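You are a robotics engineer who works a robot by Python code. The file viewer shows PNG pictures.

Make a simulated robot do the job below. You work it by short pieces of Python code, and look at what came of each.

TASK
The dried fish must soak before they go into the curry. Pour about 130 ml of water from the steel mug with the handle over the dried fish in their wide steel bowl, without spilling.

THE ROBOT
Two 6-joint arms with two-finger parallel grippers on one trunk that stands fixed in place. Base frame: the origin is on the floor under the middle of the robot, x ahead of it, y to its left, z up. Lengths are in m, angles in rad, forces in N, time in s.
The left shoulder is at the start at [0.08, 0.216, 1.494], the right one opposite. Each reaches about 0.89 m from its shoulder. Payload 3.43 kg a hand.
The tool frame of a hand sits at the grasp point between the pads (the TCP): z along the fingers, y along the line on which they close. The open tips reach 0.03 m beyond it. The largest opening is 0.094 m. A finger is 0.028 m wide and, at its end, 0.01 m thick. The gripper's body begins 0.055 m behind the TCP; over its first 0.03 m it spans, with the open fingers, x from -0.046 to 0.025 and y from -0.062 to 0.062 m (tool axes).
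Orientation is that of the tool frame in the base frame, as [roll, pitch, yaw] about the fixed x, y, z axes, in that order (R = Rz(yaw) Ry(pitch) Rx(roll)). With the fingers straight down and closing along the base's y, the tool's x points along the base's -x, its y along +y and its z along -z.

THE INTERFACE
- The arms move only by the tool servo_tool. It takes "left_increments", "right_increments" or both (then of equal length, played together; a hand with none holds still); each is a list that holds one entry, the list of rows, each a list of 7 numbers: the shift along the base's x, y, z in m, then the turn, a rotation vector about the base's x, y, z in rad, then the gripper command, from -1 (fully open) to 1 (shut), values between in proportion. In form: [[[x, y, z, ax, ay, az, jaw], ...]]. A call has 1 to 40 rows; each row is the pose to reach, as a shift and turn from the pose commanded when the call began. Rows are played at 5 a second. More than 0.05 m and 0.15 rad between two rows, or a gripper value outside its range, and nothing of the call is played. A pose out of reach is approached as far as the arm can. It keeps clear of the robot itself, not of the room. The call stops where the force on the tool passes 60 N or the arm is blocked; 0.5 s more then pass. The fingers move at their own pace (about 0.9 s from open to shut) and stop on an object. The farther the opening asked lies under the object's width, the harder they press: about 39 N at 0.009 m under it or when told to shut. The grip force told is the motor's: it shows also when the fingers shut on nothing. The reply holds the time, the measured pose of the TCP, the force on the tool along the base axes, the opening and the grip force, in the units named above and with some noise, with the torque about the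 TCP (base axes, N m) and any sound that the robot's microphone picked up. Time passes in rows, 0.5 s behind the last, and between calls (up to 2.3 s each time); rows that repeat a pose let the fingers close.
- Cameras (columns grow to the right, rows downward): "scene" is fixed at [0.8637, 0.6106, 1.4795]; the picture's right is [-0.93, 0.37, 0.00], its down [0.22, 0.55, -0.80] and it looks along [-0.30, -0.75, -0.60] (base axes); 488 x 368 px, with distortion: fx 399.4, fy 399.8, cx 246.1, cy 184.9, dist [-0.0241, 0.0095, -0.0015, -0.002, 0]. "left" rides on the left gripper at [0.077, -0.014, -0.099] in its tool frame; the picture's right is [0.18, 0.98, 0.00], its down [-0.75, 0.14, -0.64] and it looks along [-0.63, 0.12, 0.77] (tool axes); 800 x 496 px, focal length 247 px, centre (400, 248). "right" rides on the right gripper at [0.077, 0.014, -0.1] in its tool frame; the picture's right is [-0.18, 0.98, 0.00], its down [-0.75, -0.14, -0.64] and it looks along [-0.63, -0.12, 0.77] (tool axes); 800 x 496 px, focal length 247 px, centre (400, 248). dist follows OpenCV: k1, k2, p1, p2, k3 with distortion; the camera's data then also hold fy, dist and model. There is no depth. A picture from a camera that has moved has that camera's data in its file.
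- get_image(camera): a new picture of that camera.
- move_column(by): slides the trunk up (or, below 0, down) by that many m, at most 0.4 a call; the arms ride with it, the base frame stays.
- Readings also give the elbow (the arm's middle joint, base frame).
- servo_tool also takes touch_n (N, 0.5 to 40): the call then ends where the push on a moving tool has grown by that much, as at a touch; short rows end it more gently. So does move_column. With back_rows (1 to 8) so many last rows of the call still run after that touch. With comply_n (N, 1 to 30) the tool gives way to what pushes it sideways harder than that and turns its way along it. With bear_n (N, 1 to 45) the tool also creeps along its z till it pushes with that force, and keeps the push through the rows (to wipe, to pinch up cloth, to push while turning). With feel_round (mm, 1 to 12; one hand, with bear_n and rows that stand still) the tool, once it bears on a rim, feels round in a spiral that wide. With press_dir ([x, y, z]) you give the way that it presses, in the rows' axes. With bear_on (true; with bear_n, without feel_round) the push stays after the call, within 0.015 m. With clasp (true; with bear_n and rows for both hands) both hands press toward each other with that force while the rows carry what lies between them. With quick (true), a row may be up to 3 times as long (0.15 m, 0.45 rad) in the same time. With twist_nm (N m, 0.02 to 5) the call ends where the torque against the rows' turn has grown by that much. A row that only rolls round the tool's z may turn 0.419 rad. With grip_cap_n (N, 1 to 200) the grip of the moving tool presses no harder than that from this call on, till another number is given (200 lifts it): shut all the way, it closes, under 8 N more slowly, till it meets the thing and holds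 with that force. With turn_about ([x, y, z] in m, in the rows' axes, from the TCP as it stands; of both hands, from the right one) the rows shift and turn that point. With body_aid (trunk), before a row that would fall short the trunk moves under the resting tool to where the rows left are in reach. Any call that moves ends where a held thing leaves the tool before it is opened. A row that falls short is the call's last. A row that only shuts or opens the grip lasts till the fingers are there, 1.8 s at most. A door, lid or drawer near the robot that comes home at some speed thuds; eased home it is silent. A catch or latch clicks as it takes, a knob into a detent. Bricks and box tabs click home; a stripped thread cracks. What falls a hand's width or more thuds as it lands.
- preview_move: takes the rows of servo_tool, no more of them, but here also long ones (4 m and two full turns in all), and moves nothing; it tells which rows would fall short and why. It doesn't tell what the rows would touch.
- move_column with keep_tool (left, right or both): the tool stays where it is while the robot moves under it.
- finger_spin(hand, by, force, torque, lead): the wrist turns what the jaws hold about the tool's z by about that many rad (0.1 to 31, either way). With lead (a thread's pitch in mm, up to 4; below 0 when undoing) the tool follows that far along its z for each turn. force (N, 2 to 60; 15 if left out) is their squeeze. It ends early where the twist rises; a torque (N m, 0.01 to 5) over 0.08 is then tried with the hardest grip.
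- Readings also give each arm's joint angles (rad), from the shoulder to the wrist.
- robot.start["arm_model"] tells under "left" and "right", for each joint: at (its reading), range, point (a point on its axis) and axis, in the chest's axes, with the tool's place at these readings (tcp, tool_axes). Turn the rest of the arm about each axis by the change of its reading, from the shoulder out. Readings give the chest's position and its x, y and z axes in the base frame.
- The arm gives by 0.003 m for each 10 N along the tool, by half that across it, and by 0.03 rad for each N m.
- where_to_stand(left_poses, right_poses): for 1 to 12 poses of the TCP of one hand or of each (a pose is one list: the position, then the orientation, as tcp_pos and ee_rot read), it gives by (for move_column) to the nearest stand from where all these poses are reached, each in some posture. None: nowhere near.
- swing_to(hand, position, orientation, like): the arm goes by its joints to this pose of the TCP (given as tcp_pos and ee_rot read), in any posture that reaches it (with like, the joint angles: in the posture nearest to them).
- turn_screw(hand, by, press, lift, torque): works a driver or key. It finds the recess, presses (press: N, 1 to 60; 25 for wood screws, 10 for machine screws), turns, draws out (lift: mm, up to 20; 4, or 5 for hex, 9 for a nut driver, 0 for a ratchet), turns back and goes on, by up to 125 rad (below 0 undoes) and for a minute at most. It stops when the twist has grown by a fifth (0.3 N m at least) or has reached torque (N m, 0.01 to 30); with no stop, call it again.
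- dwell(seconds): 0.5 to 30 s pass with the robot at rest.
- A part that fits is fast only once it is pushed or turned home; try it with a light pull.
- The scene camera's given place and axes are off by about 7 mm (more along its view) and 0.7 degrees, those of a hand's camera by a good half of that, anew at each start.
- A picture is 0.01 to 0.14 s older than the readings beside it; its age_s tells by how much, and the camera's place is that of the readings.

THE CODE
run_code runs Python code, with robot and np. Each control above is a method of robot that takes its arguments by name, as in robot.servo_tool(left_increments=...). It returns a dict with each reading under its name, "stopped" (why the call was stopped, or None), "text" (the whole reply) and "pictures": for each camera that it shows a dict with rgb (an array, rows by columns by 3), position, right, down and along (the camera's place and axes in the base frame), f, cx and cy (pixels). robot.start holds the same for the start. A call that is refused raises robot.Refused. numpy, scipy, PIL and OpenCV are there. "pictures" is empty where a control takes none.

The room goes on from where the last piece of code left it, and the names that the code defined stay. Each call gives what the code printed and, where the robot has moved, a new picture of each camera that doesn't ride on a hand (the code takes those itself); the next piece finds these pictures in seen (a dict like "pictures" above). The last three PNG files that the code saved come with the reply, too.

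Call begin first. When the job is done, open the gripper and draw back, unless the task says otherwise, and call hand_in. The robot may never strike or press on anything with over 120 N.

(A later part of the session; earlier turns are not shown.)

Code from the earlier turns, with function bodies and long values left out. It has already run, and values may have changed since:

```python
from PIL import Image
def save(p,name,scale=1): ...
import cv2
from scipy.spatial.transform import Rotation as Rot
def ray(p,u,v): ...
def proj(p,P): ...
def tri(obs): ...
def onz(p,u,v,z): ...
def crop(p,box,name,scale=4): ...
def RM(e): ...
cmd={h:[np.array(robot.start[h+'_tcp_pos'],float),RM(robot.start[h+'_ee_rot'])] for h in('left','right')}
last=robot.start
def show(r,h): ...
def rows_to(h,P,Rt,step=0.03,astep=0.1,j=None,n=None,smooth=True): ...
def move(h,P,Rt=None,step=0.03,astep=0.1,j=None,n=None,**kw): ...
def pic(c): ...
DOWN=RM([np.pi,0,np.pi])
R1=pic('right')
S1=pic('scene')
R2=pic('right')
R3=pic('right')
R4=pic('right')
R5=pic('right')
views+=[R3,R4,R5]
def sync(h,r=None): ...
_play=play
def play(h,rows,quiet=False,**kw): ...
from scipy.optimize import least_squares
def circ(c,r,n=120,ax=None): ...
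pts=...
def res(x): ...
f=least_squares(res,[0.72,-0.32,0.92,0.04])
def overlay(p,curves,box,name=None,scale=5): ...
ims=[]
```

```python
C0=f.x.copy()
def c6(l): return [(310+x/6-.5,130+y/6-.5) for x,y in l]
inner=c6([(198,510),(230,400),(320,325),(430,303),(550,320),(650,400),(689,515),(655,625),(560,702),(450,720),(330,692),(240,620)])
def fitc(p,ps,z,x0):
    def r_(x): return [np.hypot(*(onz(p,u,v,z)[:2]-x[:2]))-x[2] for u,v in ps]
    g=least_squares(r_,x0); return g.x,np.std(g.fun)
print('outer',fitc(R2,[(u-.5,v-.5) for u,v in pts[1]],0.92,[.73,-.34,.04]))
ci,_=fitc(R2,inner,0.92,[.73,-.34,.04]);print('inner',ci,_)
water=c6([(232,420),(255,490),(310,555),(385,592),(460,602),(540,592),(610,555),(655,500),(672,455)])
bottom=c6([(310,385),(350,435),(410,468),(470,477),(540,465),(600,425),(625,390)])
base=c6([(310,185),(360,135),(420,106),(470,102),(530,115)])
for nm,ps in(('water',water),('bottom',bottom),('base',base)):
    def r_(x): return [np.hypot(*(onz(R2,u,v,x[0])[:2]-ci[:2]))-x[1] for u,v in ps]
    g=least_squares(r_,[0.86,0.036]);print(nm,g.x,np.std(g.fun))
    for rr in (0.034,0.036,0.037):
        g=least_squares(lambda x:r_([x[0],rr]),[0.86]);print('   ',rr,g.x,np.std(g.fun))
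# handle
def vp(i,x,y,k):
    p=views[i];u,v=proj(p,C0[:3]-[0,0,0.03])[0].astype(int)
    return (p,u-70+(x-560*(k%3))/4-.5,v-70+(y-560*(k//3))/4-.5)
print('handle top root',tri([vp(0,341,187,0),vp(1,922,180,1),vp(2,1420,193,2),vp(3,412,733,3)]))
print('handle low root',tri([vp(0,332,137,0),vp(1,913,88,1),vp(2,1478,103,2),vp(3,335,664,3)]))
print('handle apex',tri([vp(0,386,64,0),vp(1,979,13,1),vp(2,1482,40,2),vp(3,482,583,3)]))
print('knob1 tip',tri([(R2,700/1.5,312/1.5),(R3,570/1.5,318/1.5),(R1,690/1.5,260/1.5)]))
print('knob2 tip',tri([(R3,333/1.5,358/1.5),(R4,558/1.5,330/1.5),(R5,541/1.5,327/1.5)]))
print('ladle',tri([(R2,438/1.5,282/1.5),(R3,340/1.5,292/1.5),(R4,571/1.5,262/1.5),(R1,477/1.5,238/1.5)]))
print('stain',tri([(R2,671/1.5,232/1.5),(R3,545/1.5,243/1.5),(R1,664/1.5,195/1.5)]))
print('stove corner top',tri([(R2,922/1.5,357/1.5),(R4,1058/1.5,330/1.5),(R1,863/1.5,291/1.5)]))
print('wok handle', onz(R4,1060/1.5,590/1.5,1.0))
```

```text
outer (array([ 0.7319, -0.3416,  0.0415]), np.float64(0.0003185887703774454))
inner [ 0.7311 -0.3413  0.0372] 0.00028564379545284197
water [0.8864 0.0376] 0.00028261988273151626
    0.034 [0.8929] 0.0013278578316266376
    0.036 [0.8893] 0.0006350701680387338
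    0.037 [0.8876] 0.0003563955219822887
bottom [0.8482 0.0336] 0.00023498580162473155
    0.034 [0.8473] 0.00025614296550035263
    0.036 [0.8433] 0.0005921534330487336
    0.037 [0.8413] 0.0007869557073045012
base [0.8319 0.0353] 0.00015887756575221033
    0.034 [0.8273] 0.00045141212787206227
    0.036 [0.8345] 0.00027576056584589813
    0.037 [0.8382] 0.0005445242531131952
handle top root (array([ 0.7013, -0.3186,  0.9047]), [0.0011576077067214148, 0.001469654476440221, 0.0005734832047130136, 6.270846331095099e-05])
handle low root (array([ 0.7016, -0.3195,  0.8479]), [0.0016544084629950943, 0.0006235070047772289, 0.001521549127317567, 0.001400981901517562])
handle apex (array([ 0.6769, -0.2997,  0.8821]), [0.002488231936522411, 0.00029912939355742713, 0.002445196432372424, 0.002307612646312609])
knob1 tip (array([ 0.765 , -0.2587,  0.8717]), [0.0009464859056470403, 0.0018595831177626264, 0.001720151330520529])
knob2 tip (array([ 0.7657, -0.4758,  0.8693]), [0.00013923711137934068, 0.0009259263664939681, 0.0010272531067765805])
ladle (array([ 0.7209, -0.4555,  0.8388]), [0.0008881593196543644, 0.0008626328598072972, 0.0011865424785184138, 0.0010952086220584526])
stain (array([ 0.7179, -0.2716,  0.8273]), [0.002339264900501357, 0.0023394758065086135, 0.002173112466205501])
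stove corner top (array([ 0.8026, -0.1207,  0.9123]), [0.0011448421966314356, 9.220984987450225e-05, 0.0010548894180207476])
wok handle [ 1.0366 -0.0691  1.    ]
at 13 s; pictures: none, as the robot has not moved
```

```python
move('right',[0.41,-0.61,1.08],DOWN)
sync('left')
Ls=[]
for P in ([0.70,0.17,1.10],[0.70,0.25,1.09],[0.70,0.09,1.09],[0.68,0.17,1.01]):
    print(robot.preview_move(left_increments=[rows_to('left',P,DOWN)])['text'])
    move('left',P,DOWN); robot.dwell(seconds=0.5); Ls.append(pic('left'))
ims=[]
for p in Ls:
    u,v=proj(p,[0.76,0.15,0.87])[0].astype(int)
    print(u,v)
    ims.append(overlay(p,[],(u-100,v-100,u+100,v+100),scale=4))
Image.fromarray(np.vstack([np.hstack(ims[:2]),np.hstack(ims[2:])])).save('a.png')
save(Ls[0],'l.png',1.5)
```

```text
t 16.3 stop None pos [ 0.4102 -0.6086  1.0828] rot [ 3.14   0.001 -3.141] F [0.3, -0.3, -0.6] M [-0.01, -0.01, 0.03] w 0.0939 0.0 q [0.874, 0.506, 0.0, 1.471, 0.003, -1.977, -0.873]
   err [0.0002 0.0014 0.0028] [ 0.0016 -0.001   0.0006]
every row is in reach
t 18.1 stop None pos [0.7009 0.1673 1.096 ] rot [ 3.14  -0.001  3.141] F [0.6, 0.8, 0.1] M [0.01, 0.01, -0.02] w 0.094 0.0 q [-0.077, 0.878, 0.0, 0.843, 0.0, -1.721, 0.077]
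   err [ 0.0009 -0.0027 -0.004 ] [ 0.0016  0.001  -0.0006]
every row is in reach
t 20.1 stop None pos [0.6983 0.2468 1.0889] rot [3.14  0.001 3.141] F [0.7, 0.0, -0.3] M [-0.04, 0.0, 0.0] w 0.094 0.1 q [0.052, 0.86, 0.0, 0.85, 0.0, -1.71, -0.052]
   err [-0.0017 -0.0032 -0.0011] [ 0.0016 -0.001  -0.0006]
every row is in reach
t 22.9 stop None pos [0.6988 0.0884 1.0878] rot [3.14  0.001 3.141] F [-1.2, 0.1, -0.3] M [0.03, 0.02, 0.01] w 0.094 0.0 q [-0.204, 0.923, 0.0, 0.724, 0.0, -1.648, 0.202]
   err [-0.0012 -0.0016 -0.0022] [ 0.0016 -0.001  -0.0006]
every row is in reach
t 25.3 stop None pos [0.6795 0.1693 1.0086] rot [ 3.14  -0.001  3.141] F [0.3, 0.8, 0.3] M [0.03, -0.02, -0.03] w 0.094 0.1 q [-0.077, 0.805, 0.0, 0.705, 0.0, -1.51, 0.077]
   err [-0.0005 -0.0007 -0.0014] [ 0.0016  0.001  -0.0006]
378 170
317 163
435 184
369 218
at 26 s; pictures: scene, a.png, l.png
```

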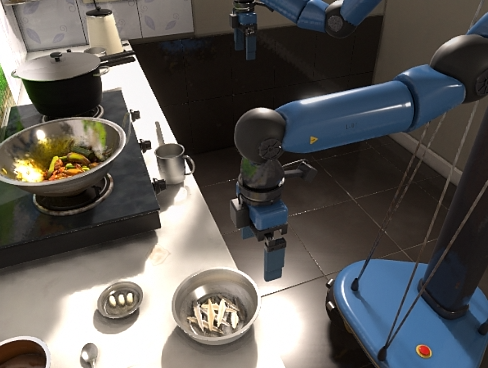

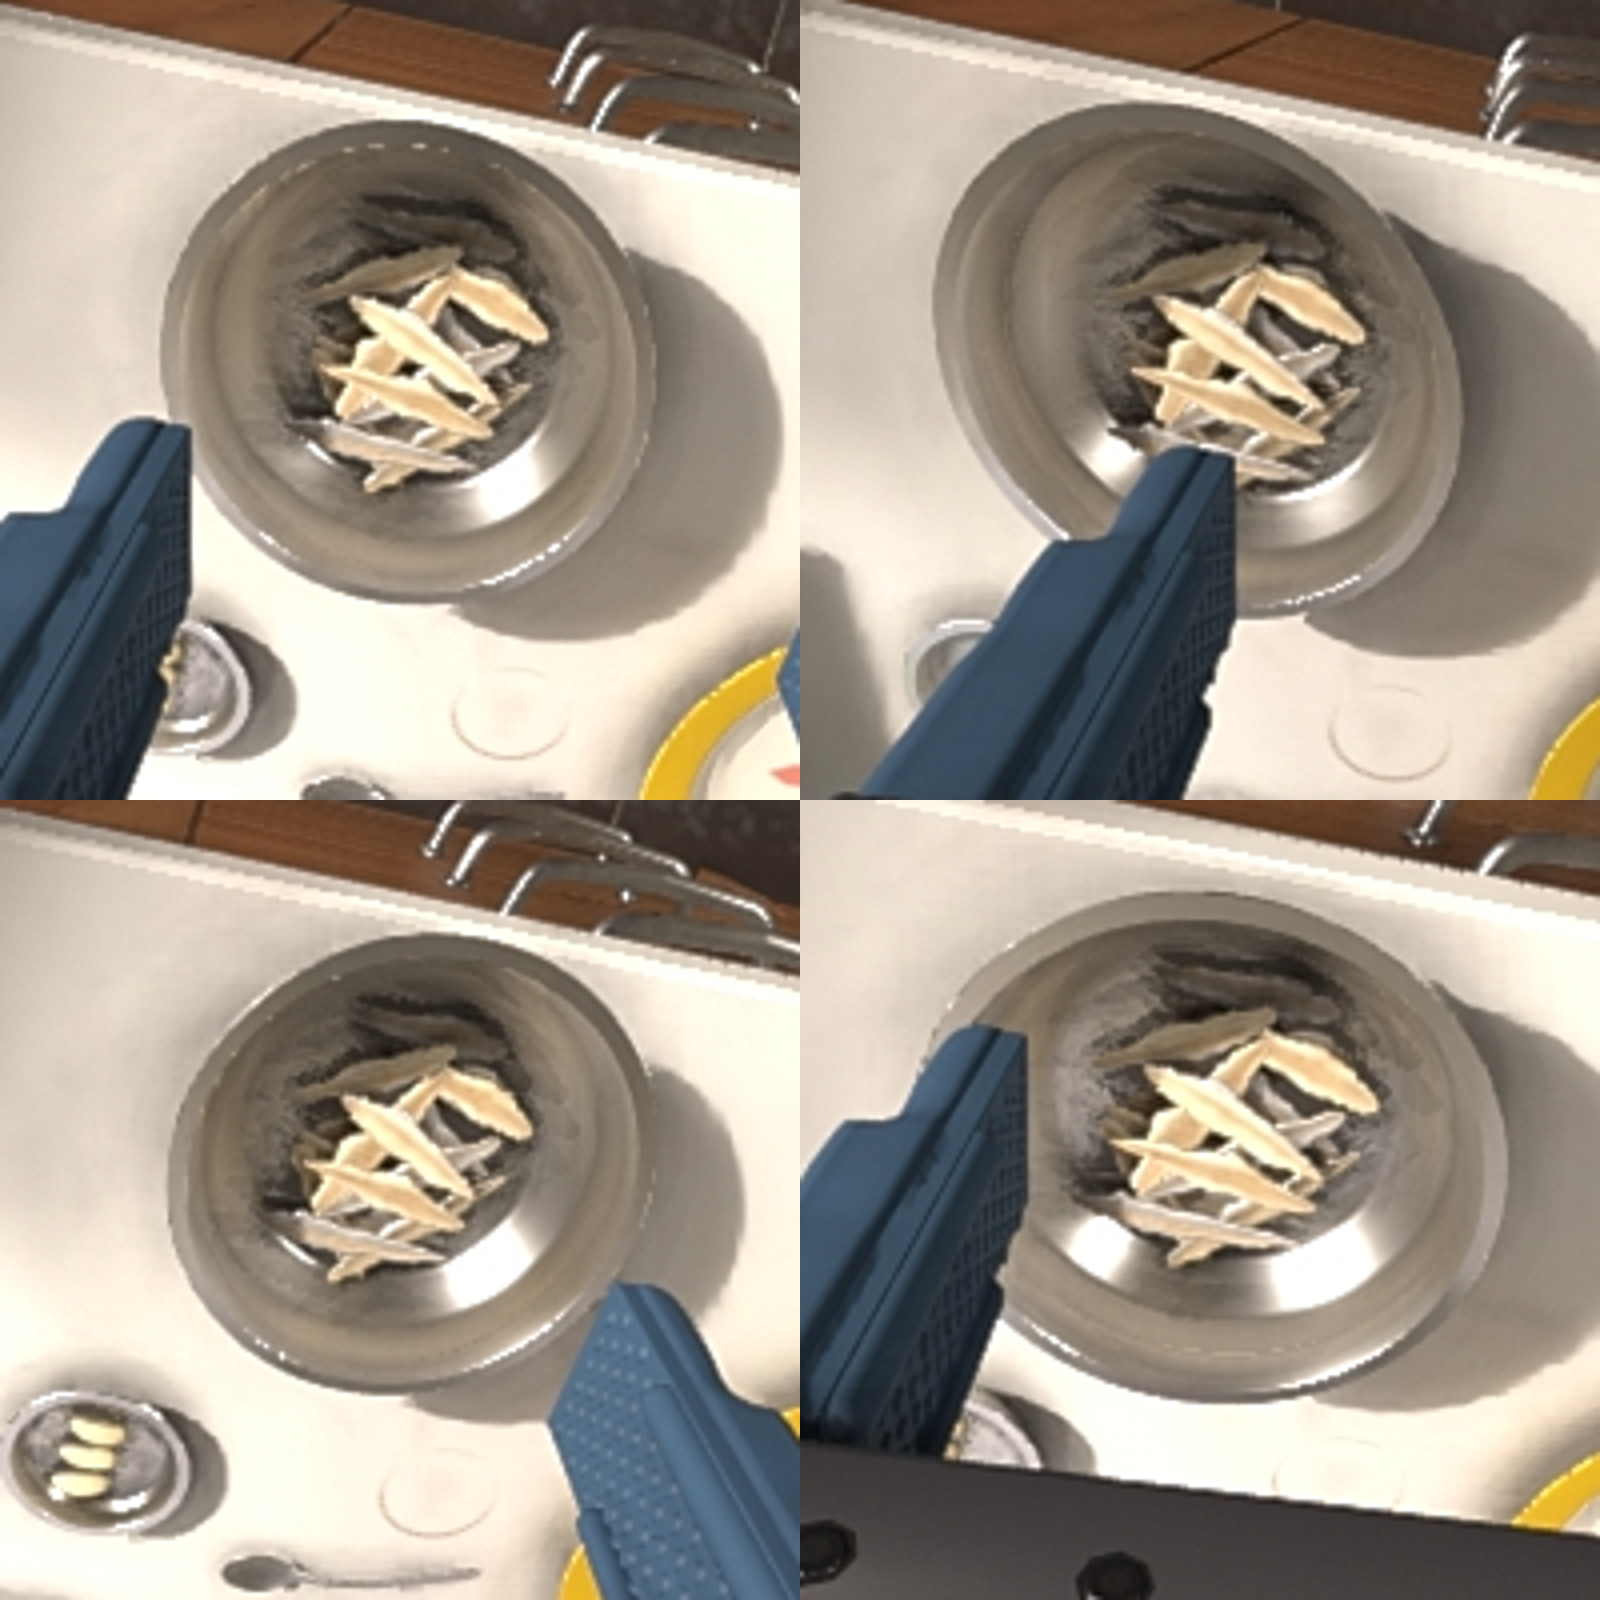

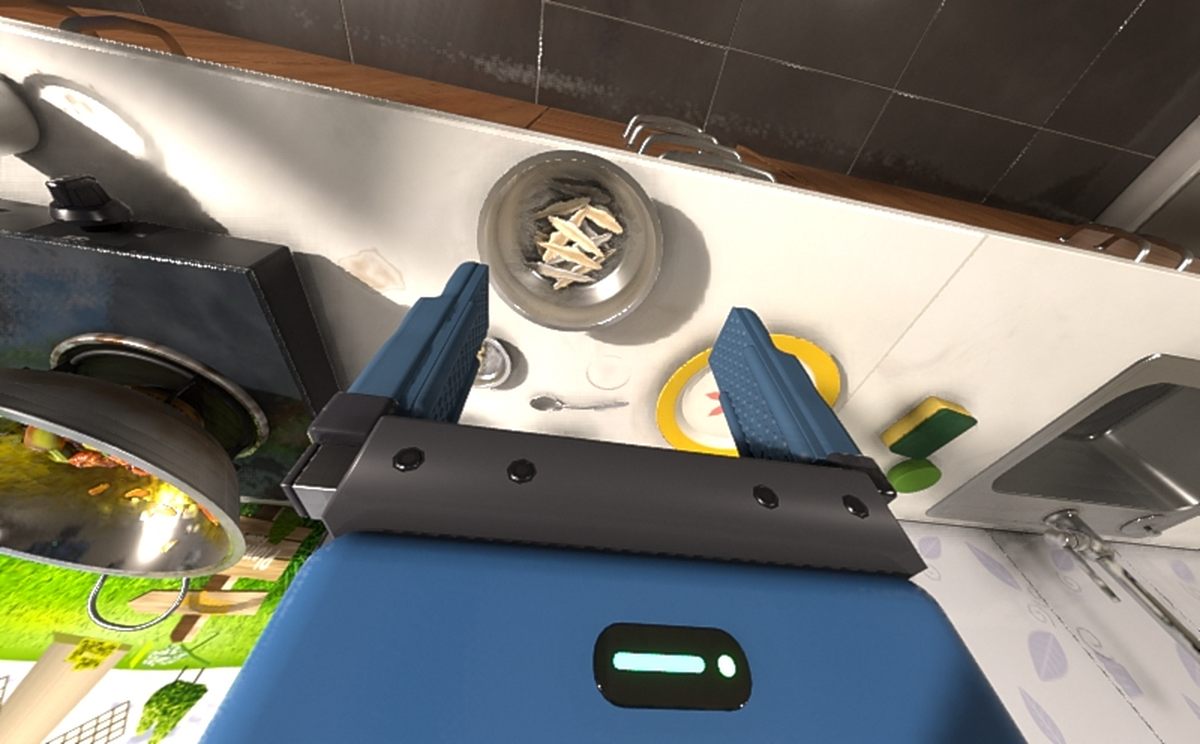

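```python
cen=[(378,170),(317,163),(435,184),(369,218)]
bp={0:[(160,350),(230,190),(410,120),(580,185),(657,370),(600,525),(410,604),(240,535)],
1:[(932,300),(1000,155),(1150,103),(1330,165),(1463,410),(1420,550),(1280,617),(1000,480)],
2:[(167,1190),(250,1010),(440,934),(600,995),(657,1140),(530,1355),(390,1394),(230,1335)],
3:[(1010,945),(1200,890),(1400,955),(1507,1170),(1440,1335),(1260,1402),(1060,1360)]}
def res(x):
    out=[]
    for i,ps in bp.items():
        for a,b in ps:
            u=cen[i][0]-100+(a-800*(i%2))/4-.5; v=cen[i][1]-100+(b-800*(i//2))/4-.5
            P=onz(Ls[i],u,v,x[2]); out.append(np.hypot(*(P[:2]-x[:2]))-x[3])
    return out
g=least_squares(res,[0.76,0.15,0.89,0.09]);print('bowl',g.x,np.std(g.fun)); B=g.x
def lp(i,a,b): return (Ls[i],cen[i][0]-100+(a-800*(i%2))/4-.5,cen[i][1]-100+(b-800*(i//2))/4-.5)
print('fish tip',tri([lp(0,352,298),lp(1,1156,298),lp(2,343,1098),lp(3,1147,1068)]))
print('ring',tri([lp(0,510,714),lp(1,1390,732),lp(2,436,1492)]))
def TR(head,pitch,roll=0):
    # fingers heading 'head' (deg), pitched down by 'pitch' (deg)
    return Rot.from_euler('z',head,degrees=True)*Rot.from_euler('y',pitch-90,degrees=True)*DOWN*Rot.from_euler('z',roll,degrees=True)
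print(TR(-40,25).as_matrix())
def pose(P,Rt): return [*map(float,P),*map(float,Rt.as_euler('xyz'))]
MUG=np.array([0.7315,-0.3415])
for pitch in (20,25,30):
    Rg=TR(-40,pitch);z=Rg.as_matrix()[:,2]
    G=np.array([*MUG,0.882])-0.017*z
    print(pitch,G,robot.where_to_stand(left_poses=[pose(G,Rg),pose(G+[0,0,0.06],Rg),pose(G-0.08*z,Rg)])['text'])
```

```text
bowl [0.7592 0.1521 0.8678 0.0833] 0.000885768648618327
fish tip (array([0.7407, 0.1265, 0.8338]), [0.0003621084561623423, 0.0008299592881669594, 0.0005331358336148504, 0.0006050650572170741])
ring (array([0.9296, 0.221 , 0.8182]), [0.0013220353382373947, 0.0005741451883689189, 0.0008389561169569775])
[[-0.3237  0.6428  0.6943]
 [ 0.2717  0.766  -0.5826]
 [-0.9063  0.     -0.4226]]
20 [ 0.7193 -0.3312  0.8878] by: -0.5
25 [ 0.7197 -0.3316  0.8892] by: None
30 [ 0.7202 -0.332   0.8905] by: None
at 26 s; pictures: scene
```

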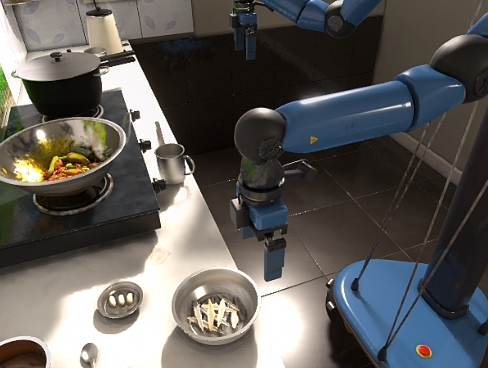

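```python
def wts(h,poses):
    return robot.where_to_stand(**{h+'_poses':[pose(*p) for p in poses]})['text']
def pour_pose(head,pitch,tilt,lip,off=0.017,zg=0.882,pdir=0):
    Rg=TR(head,pitch);z=Rg.as_matrix()[:,2]
    a=np.radians(head+pdir);fw=np.array([np.cos(a),np.sin(a),0]);ax=np.cross([0,0,1],fw)
    rel=np.array([0,0,zg-0.92])-off*z-0.04*fw
    T=Rot.from_rotvec(ax*np.radians(tilt))
    return np.array(lip)+T.apply(rel),T*Rg
for h in('left','right'):
  for pitch in (5,10,15,20,25,30):
    Rg=TR(-38,pitch);z=Rg.as_matrix()[:,2]
    G=np.array([*MUG,0.882])-0.017*z
    hd=-5 if h=='left' else 28
    print(h,pitch,wts(h,[(G,Rg)]),'|',wts(h,[(G,Rg),(G+[0,0,0.06],Rg),(G-0.08*z,Rg)]),'| pour',wts(h,[pour_pose(hd,pitch,t,[0.75,0.15,0.95]) for t in(0,40,68)]))
```

```text
left 5 by: -0.6 | by: -0.6 | pour by: -0.2
left 10 by: -0.5 | by: -0.5 | pour by: -0.2
left 15 by: -0.5 | by: -0.5 | pour by: -0.2
left 20 by: None | by: None | pour by: -0.2
left 25 by: None | by: None | pour by: -0.2
left 30 by: None | by: None | pour by: None
right 5 by: -0.4 | by: -0.4 | pour by: None
right 10 by: -0.3 | by: -0.3 | pour by: None
right 15 by: -0.3 | by: -0.3 | pour by: None
right 20 by: -0.3 | by: -0.3 | pour by: None
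right 25 by: -0.3 | by: -0.3 | pour by: None
right 30 by: -0.3 | by: -0.3 | pour by: None
at 26 s; pictures: scene
```

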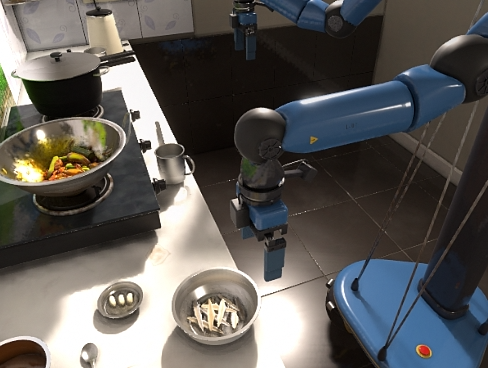

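```python
ha=np.radians(143);hd_=np.array([np.cos(ha),np.sin(ha),0]);hn=np.cross([0,0,1],hd_)
def rect(p,name=None):
    rr=np.arange(0.0,0.10,0.0002);zz=np.arange(0.94,0.81,-0.0002)
    RR,ZZ=np.meshgrid(rr,zz)
    P=np.array([*MUG,0])+RR.reshape(-1,1)*hd_+ZZ.reshape(-1,1)*np.array([0,0,1])
    uv=proj(p,P).reshape(*RR.shape,2).astype(np.float32)
    im=cv2.remap(p['rgb'],uv[...,0],uv[...,1],cv2.INTER_CUBIC)
    for k in range(0,100,10):
        cv2.line(im,(k*5,0),(k*5,649),(255,0,0),1);cv2.putText(im,str(k),(k*5+2,12),0,0.4,(0,0,255),1)
    for k in range(0,130,10):
        cv2.line(im,(0,k*5),(499,k*5),(255,0,0),1);cv2.putText(im,str(940-k),(2,k*5+24),0,0.4,(0,0,255),1)
    return im
Image.fromarray(np.hstack([rect(R4),rect(R5),rect(R2)])).save('a.png')
```

```text
at 26 s; pictures: a.png
```

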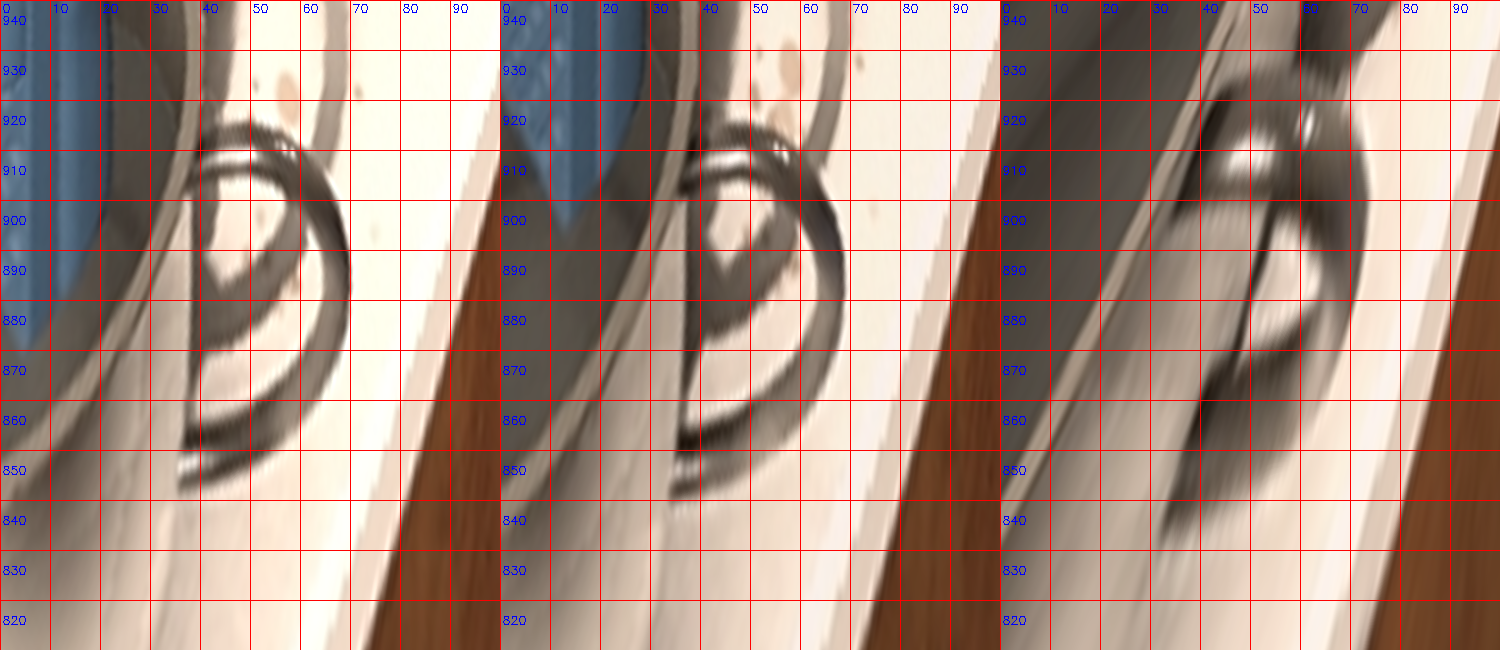

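```python
SH=np.array([0.0796,0.215])
def polar(r,hd,z): return np.array([SH[0]+r*np.cos(np.radians(hd)),SH[1]+r*np.sin(np.radians(hd)),z])
move('left',polar(0.60,-5,1.12),TR(-5,80))
rows=rows_to('left',polar(0.66,-15,1.42),TR(-15,20))
print(robot.preview_move(left_increments=[rows])['text'])
play('left',rows)
def column(by,**kw):
    global last
    r=robot.move_column(by=by,**kw);last=r
    for h in('left','right'): sync(h,r)
    print(r['text']);return r
column(-0.38)
```

```text
t 27.5 stop None pos [0.6769 0.1628 1.1186] rot [-3.139  0.171  3.055] F [0.3, -0.2, -0.3] M [-0.02, -0.02, 0.01] w 0.094 0.1 q [-0.086, 0.675, 0.0, 1.285, 0.005, -1.789, 0.002]
   err [-0.0004  0.0001 -0.0014] [-0.0022  0.0037  0.0002]
every row is in reach
t 31.4 stop None pos [0.7166 0.0429 1.4173] rot [-3.141  1.224  2.882] F [-0.5, -0.3, 1.3] M [-0.02, 0.05, 0.01] w 0.094 0.0 q [-0.267, 0.702, 0.0, 1.862, -0.007, -1.34, 0.003]
   err [-0.0005 -0.0013 -0.0027] [-0.0008 -0.0021  0.0016]
t: 36.6
left_tcp_pos: [0.7174, 0.0426, 1.0372]
left_ee_rot: [3.14, 1.222, 2.88]
left_contact_force: [-0.6, 0.1, 0.8]
left_moment: [0.01, 0.0, -0.01]
left_gripper_width: 0.094
left_gripper_force: 0.0
left_joint angles: [-0.267, 0.703, 0.0, 1.861, -0.007, -1.342, 0.003]
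left_elbow: [0.3307, 0.1472, 0.861]
right_tcp_pos: [0.4114, -0.6103, 0.7018]
right_ee_rot: [3.14, 0.001, -3.141]
right_contact_force: [0.7, -0.1, -1.1]
right_moment: [0.04, -0.04, -0.03]
right_gripper_width: 0.0939
right_gripper_force: 0.1
right_joint angles: [0.873, 0.506, 0.0, 1.473, 0.002, -1.979, -0.873]
right_elbow: [0.2123, -0.3736, 0.8158]
trunk travel left (down, up): [-0.446, 0.394]
chest position: [-0.0004, -0.0004, 1.1138]
chest axes: [[1.0, 0.0, -0.0004], [0.0, 1.0, 0.0002], [0.0004, -0.0002, 1.0]]
at 37 s; pictures: scene
```

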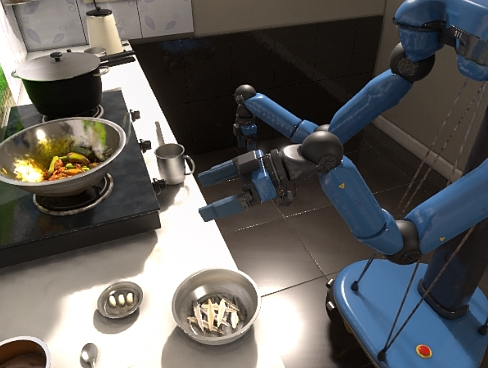

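```python
HD=np.degrees(np.arctan2(*(MUG-SH)[::-1]));print(HD)
PIT=20
Rg=TR(HD,PIT);zg=Rg.as_matrix()[:,2]
G=np.array([*MUG,0.883])-0.016*zg;print(G)
move('left',polar(0.70,HD,1.04),Rg)
column(-0.06)
move('left',G-0.11*zg,Rg)
print(robot.preview_move(left_increments=[rows_to('left',G,Rg)])['text'])
for k in range(3):
    r=robot.dwell(seconds=10);print(r['left_contact_force'],r['left_moment'])
print(r['text'])
L5=pic('left');save(L5,'l.png',1.5)
overlay(L5,[circ([*MUG,0.92],0.041),circ([*MUG,0.83],0.036)],(250,100,550,320),'a.png',4)
```

```text
-40.48601154199874
[ 0.7201 -0.3317  0.8885]
t 40.3 stop None pos [ 0.6116 -0.2407  1.0394] rot [3.141 1.216 2.433] F [0.6, 0.8, -0.9] M [0.01, 0.02, 0.0] w 0.094 0.0 q [-0.709, 0.784, 0.0, 1.695, 0.0, -1.262, 0.002]
   err [-0.0004 -0.0012 -0.0006] [ 0.0039  0.0042 -0.0014]
t: 41.6
left_tcp_pos: [0.6108, -0.2387, 0.9812]
left_ee_rot: [-3.14, 1.216, 2.436]
left_contact_force: [-0.1, 0.2, -0.2]
left_moment: [-0.02, 0.02, 0.0]
left_gripper_width: 0.094
left_gripper_force: 0.1
left_joint angles: [-0.709, 0.78, 0.0, 1.693, 0.0, -1.257, 0.002]
left_elbow: [0.2923, 0.0348, 0.8257]
right_tcp_pos: [0.4116, -0.61, 0.642]
right_ee_rot: [-3.142, 0.001, -3.141]
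right_contact_force: [0.5, 0.4, 0.0]
right_moment: [-0.02, -0.03, 0.01]
right_gripper_width: 0.0939
right_gripper_force: 0.1
right_joint angles: [0.873, 0.506, 0.0, 1.468, 0.002, -1.972, -0.873]
right_elbow: [0.2131, -0.3751, 0.7589]
trunk travel left (down, up): [-0.386, 0.454]
chest position: [-0.0003, -0.0008, 1.0571]
chest axes: [[1.0, 0.0, 0.0001], [0.0, 1.0, 0.0], [-0.0001, 0.0, 1.0]]
t 42.7 stop None pos [ 0.6429 -0.2652  0.9249] rot [3.135 1.224 2.428] F [0.5, -0.2, -0.4] M [0.02, 0.0, -0.03] w 0.094 0.1 q [-0.707, 0.768, 0.0, 1.492, 0.0, -1.038, -0.002]
   err [ 0.0015 -0.0006 -0.0012] [ 0.0002 -0.0032 -0.0008]
every row is in reach
[-0.6, 0.5, 0.5] [0.0, 0.0, -0.01]
[0.0, 0.2, -0.2] [-0.02, 0.01, -0.01]
[0.2, -0.5, -0.1] [-0.01, 0.01, 0.02]
t: 72.8
left_tcp_pos: [0.6427, -0.2651, 0.9252]
left_ee_rot: [3.135, 1.224, 2.428]
left_contact_force: [0.2, -0.5, -0.1]
left_mean force: [0.07, 0.07, 0.06]
left_moment: [-0.01, 0.01, 0.02]
left_gripper_width: 0.094
left_gripper_force: 0.1
left_joint angles: [-0.707, 0.768, 0.0, 1.494, 0.0, -1.038, -0.002]
left_elbow: [0.2914, 0.0314, 0.8217]
right_tcp_pos: [0.411, -0.6094, 0.6423]
right_ee_rot: [3.14, 0.001, -3.141]
right_contact_force: [-0.2, -0.4, 0.2]
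right_mean force: [-0.01, 0.02, -0.05]
right_moment: [0.02, 0.03, -0.01]
right_gripper_width: 0.0939
right_gripper_force: 0.1
right_joint angles: [0.873, 0.504, 0.0, 1.466, 0.002, -1.97, -0.873]
right_elbow: [0.2132, -0.378, 0.759]
trunk travel left (down, up): [-0.386, 0.454]
chest position: [0.0001, -0.001, 1.057]
chest axes: [[1.0, 0.0, -0.0002], [0.0, 1.0, 0.0002], [0.0002, -0.0002, 1.0]]
at 73 s; pictures: scene, l.png, a.png
```

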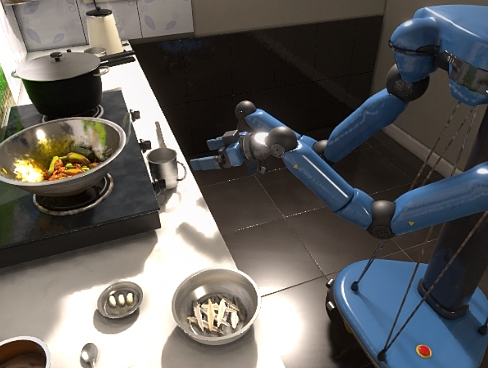

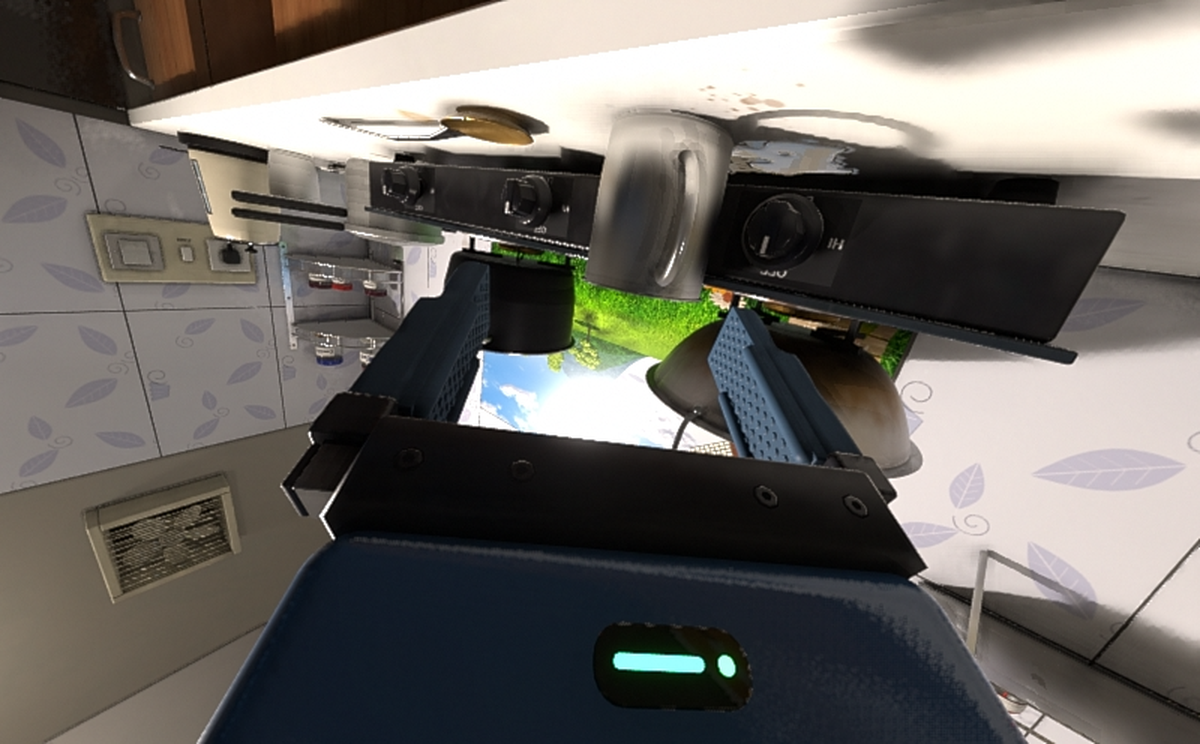

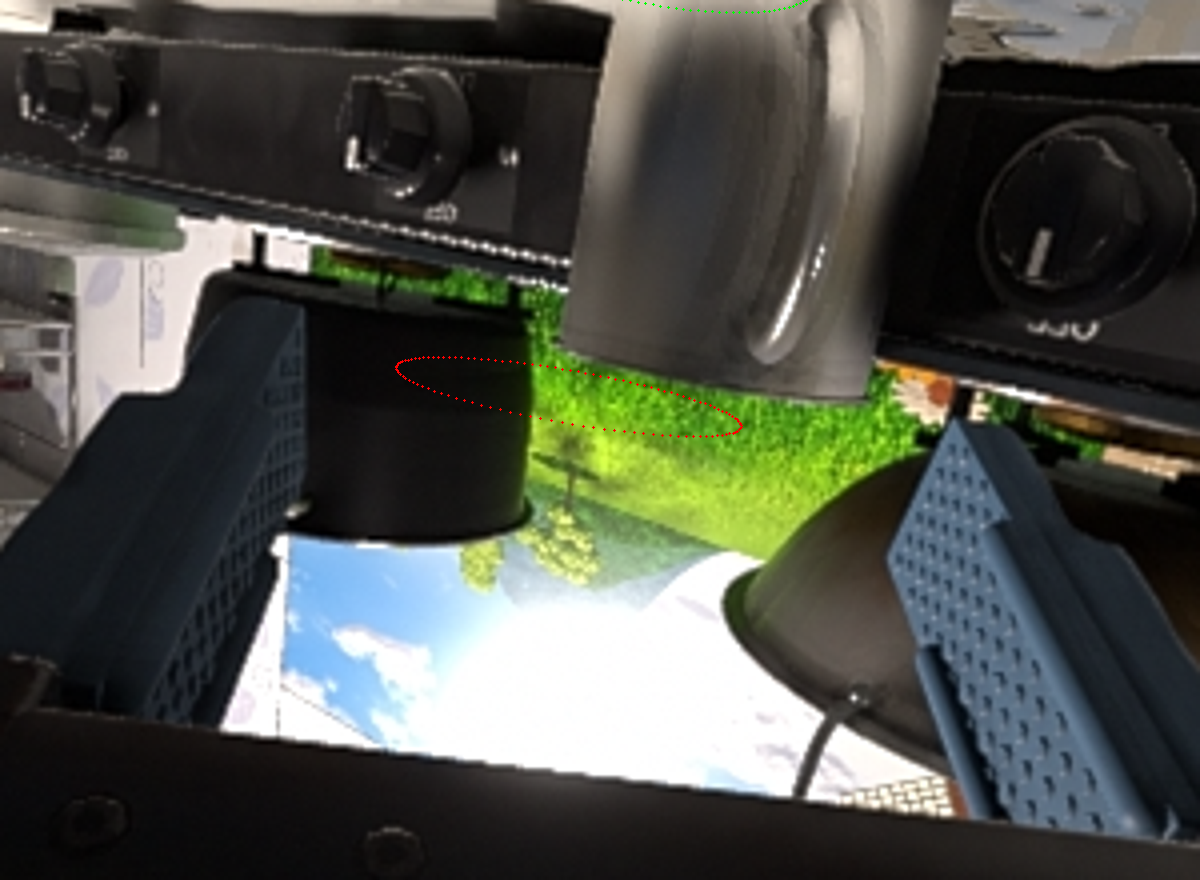

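```python
S2=pic('scene');L6=pic('left')
a=overlay(S1,[],(120,120,220,230),scale=8);b=overlay(S2,[],(120,120,220,230),scale=8)
Image.fromarray(np.hstack([a,b])).save('a.png')
overlay(L6,[],(340,40,640,240),'b.png',5)
```

```text
at 73 s; pictures: a.png, b.png
```

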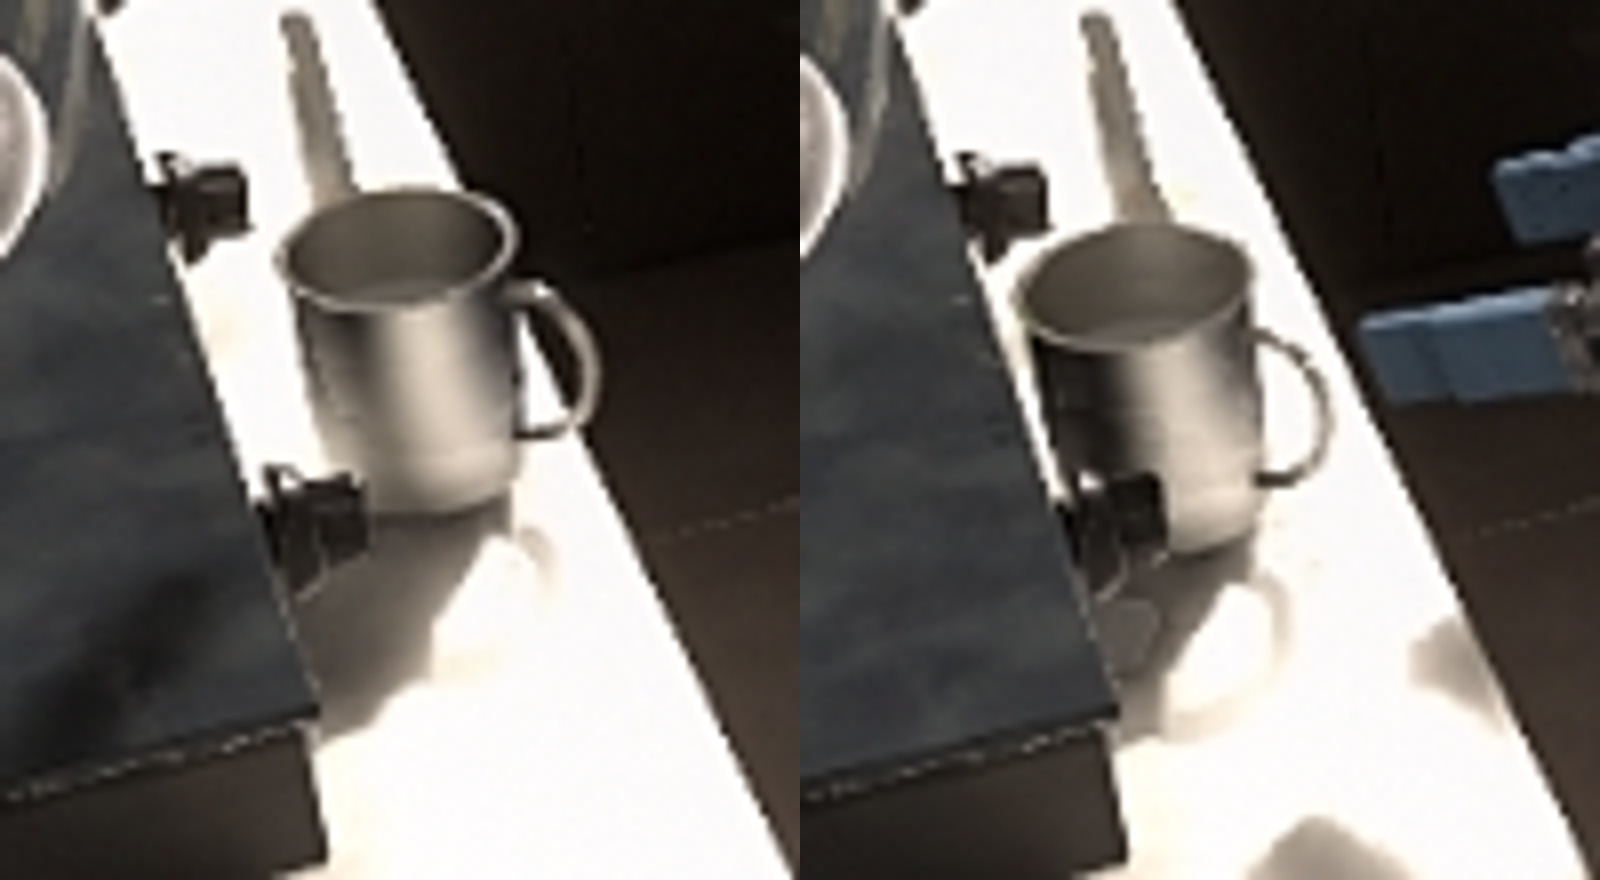

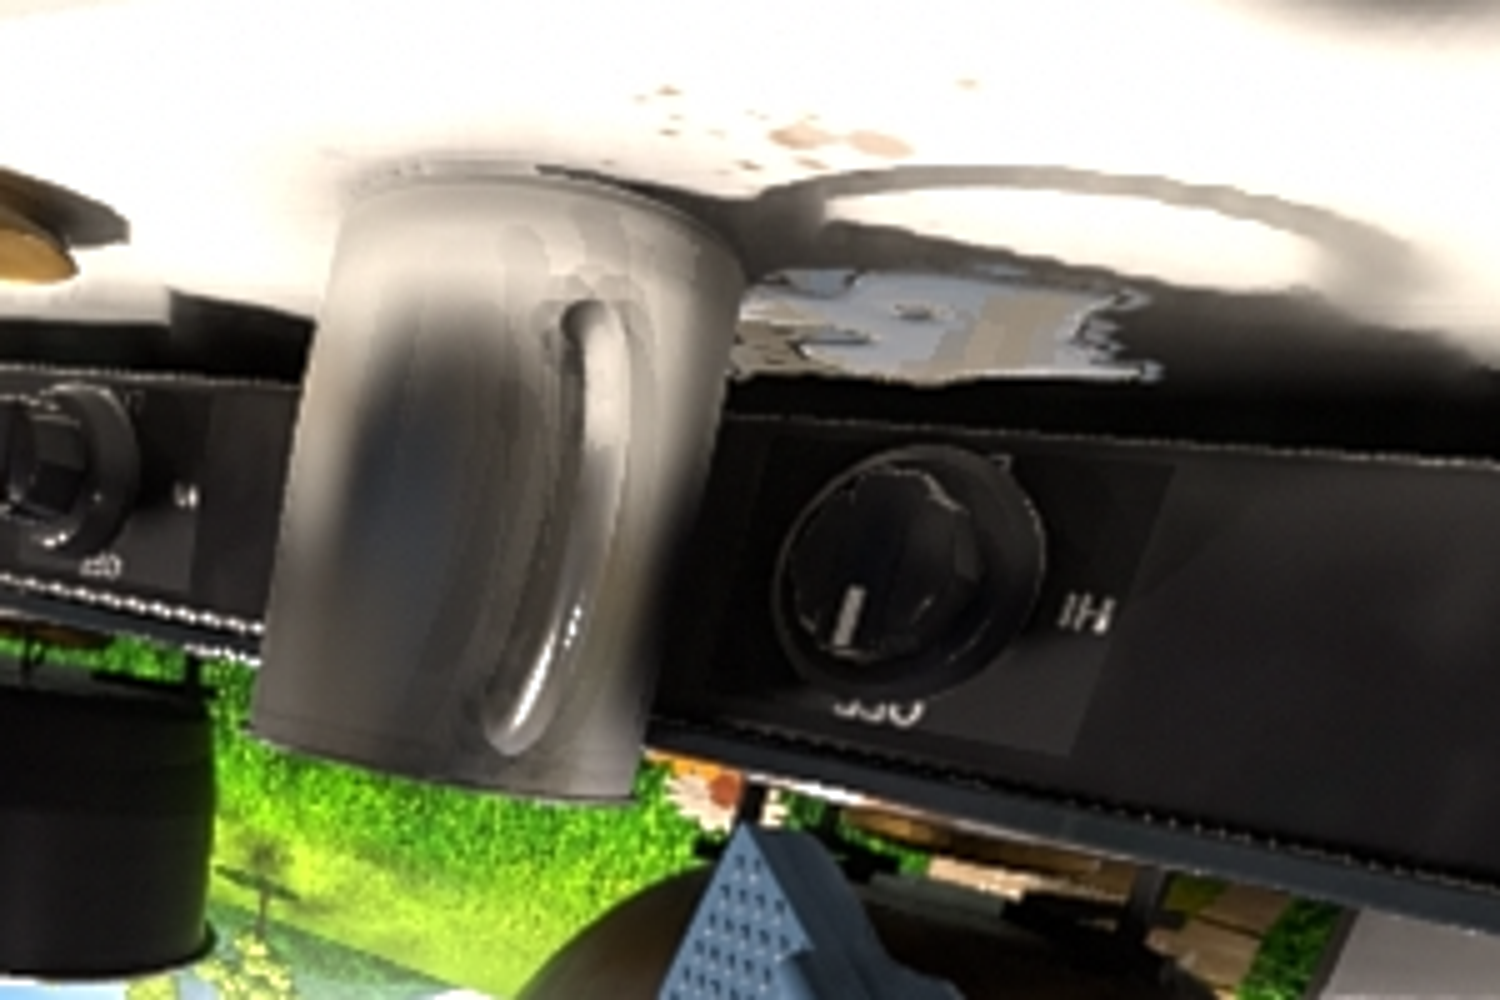

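```python
move('left',polar(0.64,HD,0.99),Rg)
move('left',polar(0.64,-10,1.02),TR(-10,20))
column(0.33)
move('right',[0.45,-0.55,1.06],TR(0,80))
rows=rows_to('right',[0.69,-0.32,1.04],TR(0,88));print(robot.preview_move(right_increments=[rows])['text'])
play('right',rows)
move('right',[0.69,-0.32,1.01],DOWN);robot.dwell(seconds=0.5)
R6=pic('right')
a=overlay(R2,[],(320,120,520,300),scale=4);b=overlay(R6,[],(320,120,520,300),scale=4)
Image.fromarray(np.hstack([a,b])).save('a.png')
```

```text
t 74.7 stop None pos [ 0.5683 -0.202   0.9899] rot [3.135 1.223 2.43 ] F [0.3, -0.2, -0.2] M [0.02, 0.01, -0.05] w 0.094 0.0 q [-0.709, 0.695, 0.0, 1.93, -0.002, -1.401, -0.002]
   err [ 0.0019 -0.0015 -0.0001] [ 0.0009 -0.0024  0.0012]
t 78.7 stop None pos [0.7104 0.1038 1.0176] rot [-3.13   1.226  2.971] F [0.6, 0.4, 0.3] M [0.04, 0.0, -0.02] w 0.094 0.0 q [-0.176, 0.756, 0.0, 1.936, 0.005, -1.466, 0.002]
   err [ 0.0005 -0.0001 -0.0024] [-0.0046 -0.0035 -0.007 ]
t: 83.2
left_tcp_pos: [0.7113, 0.1012, 1.3477]
left_ee_rot: [-3.13, 1.224, 2.971]
left_contact_force: [-0.2, -0.4, 0.3]
left_moment: [-0.01, 0.01, 0.01]
left_gripper_width: 0.094
left_gripper_force: 0.1
left_joint angles: [-0.176, 0.763, 0.0, 1.937, 0.005, -1.473, 0.002]
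left_elbow: [0.3515, 0.1679, 1.1462]
right_tcp_pos: [0.4109, -0.6089, 0.9719]
right_ee_rot: [3.14, -0.001, -3.141]
right_contact_force: [-0.8, -0.3, 0.5]
right_moment: [0.02, 0.0, 0.03]
right_gripper_width: 0.0939
right_gripper_force: 0.1
right_joint angles: [0.873, 0.508, 0.0, 1.473, 0.002, -1.981, -0.873]
right_elbow: [0.2143, -0.376, 1.0843]
trunk travel left (down, up): [-0.716, 0.124]
chest position: [0.001, 0.0005, 1.383]
chest axes: [[1.0, 0.0, -0.0006], [0.0, 1.0, 0.0002], [0.0006, -0.0002, 1.0]]
t 84.3 stop None pos [ 0.4192 -0.5992  0.9895] rot [-3.139  0.035  3.141] F [0.3, 0.7, -0.2] M [-0.03, -0.02, -0.02] w 0.0939 0.0 q [0.855, 0.504, 0.0, 1.538, 0.026, -2.016, -0.845]
   err [-0.0308 -0.0492 -0.0705] [-0.0025  0.1395 -0.0009]
OFF, resync [-0.0308 -0.0492 -0.0705] 0.13955937967408766
t: 84.3
left_tcp_pos: [0.711, 0.1012, 1.3482]
left_ee_rot: [-3.13, 1.224, 2.971]
left_contact_force: [1.1, -0.7, -1.0]
left_moment: [-0.01, -0.03, 0.01]
left_gripper_width: 0.094
left_gripper_force: 0.1
left_joint angles: [-0.176, 0.763, 0.0, 1.936, 0.005, -1.473, 0.002]
left_elbow: [0.3515, 0.1679, 1.1462]
right_tcp_pos: [0.4192, -0.5992, 0.9895]
right_ee_rot: [-3.139, 0.035, 3.141]
right_contact_force: [0.3, 0.7, -0.2]
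right_moment: [-0.03, -0.02, -0.02]
right_gripper_width: 0.0939
right_gripper_force: 0.0
right_joint angles: [0.855, 0.504, 0.0, 1.538, 0.026, -2.016, -0.845]
right_elbow: [0.2143, -0.3711, 1.0823]
right hand out of reach, approached as far as the arm can: row 3 (row 3: joint 5 at its end (1 is at the shoulder); short by 0.023 m and 0.035 rad)
right joints allow a turn about the tool's z of: [3.84, -2.094]
trunk travel left (down, up): [-0.716, 0.124]
chest position: [0.0006, 0.0004, 1.3831]
chest axes: [[1.0, 0.0, -0.0003], [0.0, 1.0, 0.0003], [0.0003, -0.0003, 1.0]]
right hand would fall short: row 4, 5, 6, 7, 8, 9, 10, 11 (row 4: joint 5 at its end (1 is at the shoulder); short by 0.008 m and 0.0 rad; another posture of the arm reaches the last pose; with body_aid the robot looks for a place from which the rows are in reach)
t 85.4 stop None pos [ 0.4452 -0.574   0.9898] rot [-3.135  0.042 -3.141] F [0.1, 0.4, -0.1] M [-0.01, -0.03, -0.01] w 0.0939 0.1 q [0.787, 0.497, 0.0, 1.553, 0.026, -2.014, -0.775]
   err [-0.2448 -0.254  -0.0502] [-0.0066 -0.0071  0.0003]
OFF, resync [-0.2448 -0.254  -0.0502] 0.009686601960521572
t: 85.4
left_tcp_pos: [0.7112, 0.1028, 1.3478]
left_ee_rot: [-3.129, 1.225, 2.971]
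left_contact_force: [-0.6, 0.4, 0.2]
left_moment: [-0.03, 0.0, -0.03]
left_gripper_width: 0.094
left_gripper_force: 0.0
left_joint angles: [-0.176, 0.764, 0.0, 1.936, 0.005, -1.473, 0.002]
left_elbow: [0.3515, 0.1679, 1.1462]
right_tcp_pos: [0.4452, -0.574, 0.9898]
right_ee_rot: [-3.135, 0.042, -3.141]
right_contact_force: [0.1, 0.4, -0.1]
right_moment: [-0.01, -0.03, -0.01]
right_gripper_width: 0.0939
right_gripper_force: 0.1
right_joint angles: [0.787, 0.497, 0.0, 1.553, 0.026, -2.014, -0.775]
right_elbow: [0.2243, -0.3632, 1.0817]
right hand out of reach, approached as far as the arm can: row 5 (row 5: joint 5 at its end (1 is at the shoulder); short by 0.019 m and 0.0 rad)
right joints allow a turn about the tool's z of: [3.665, -2.094]
trunk travel left (down, up): [-0.716, 0.124]
chest position: [0.0007, 0.0005, 1.3825]
chest axes: [[1.0, 0.0, -0.0005], [0.0, 1.0, -0.0002], [0.0005, 0.0002, 1.0]]
t 89.7 stop None pos [ 0.688  -0.3217  1.0109] rot [ 3.141 -0.002  3.139] F [-1.0, -0.3, -0.7] M [0.01, -0.01, 0.02] w 0.0939 0.1 q [0.173, 0.866, 0.0, 0.946, 0.0, -1.815, -0.171]
   err [-0.002  -0.0017  0.0009] [ 0.0006  0.002  -0.0026]
at 90 s; pictures: scene, a.png
```

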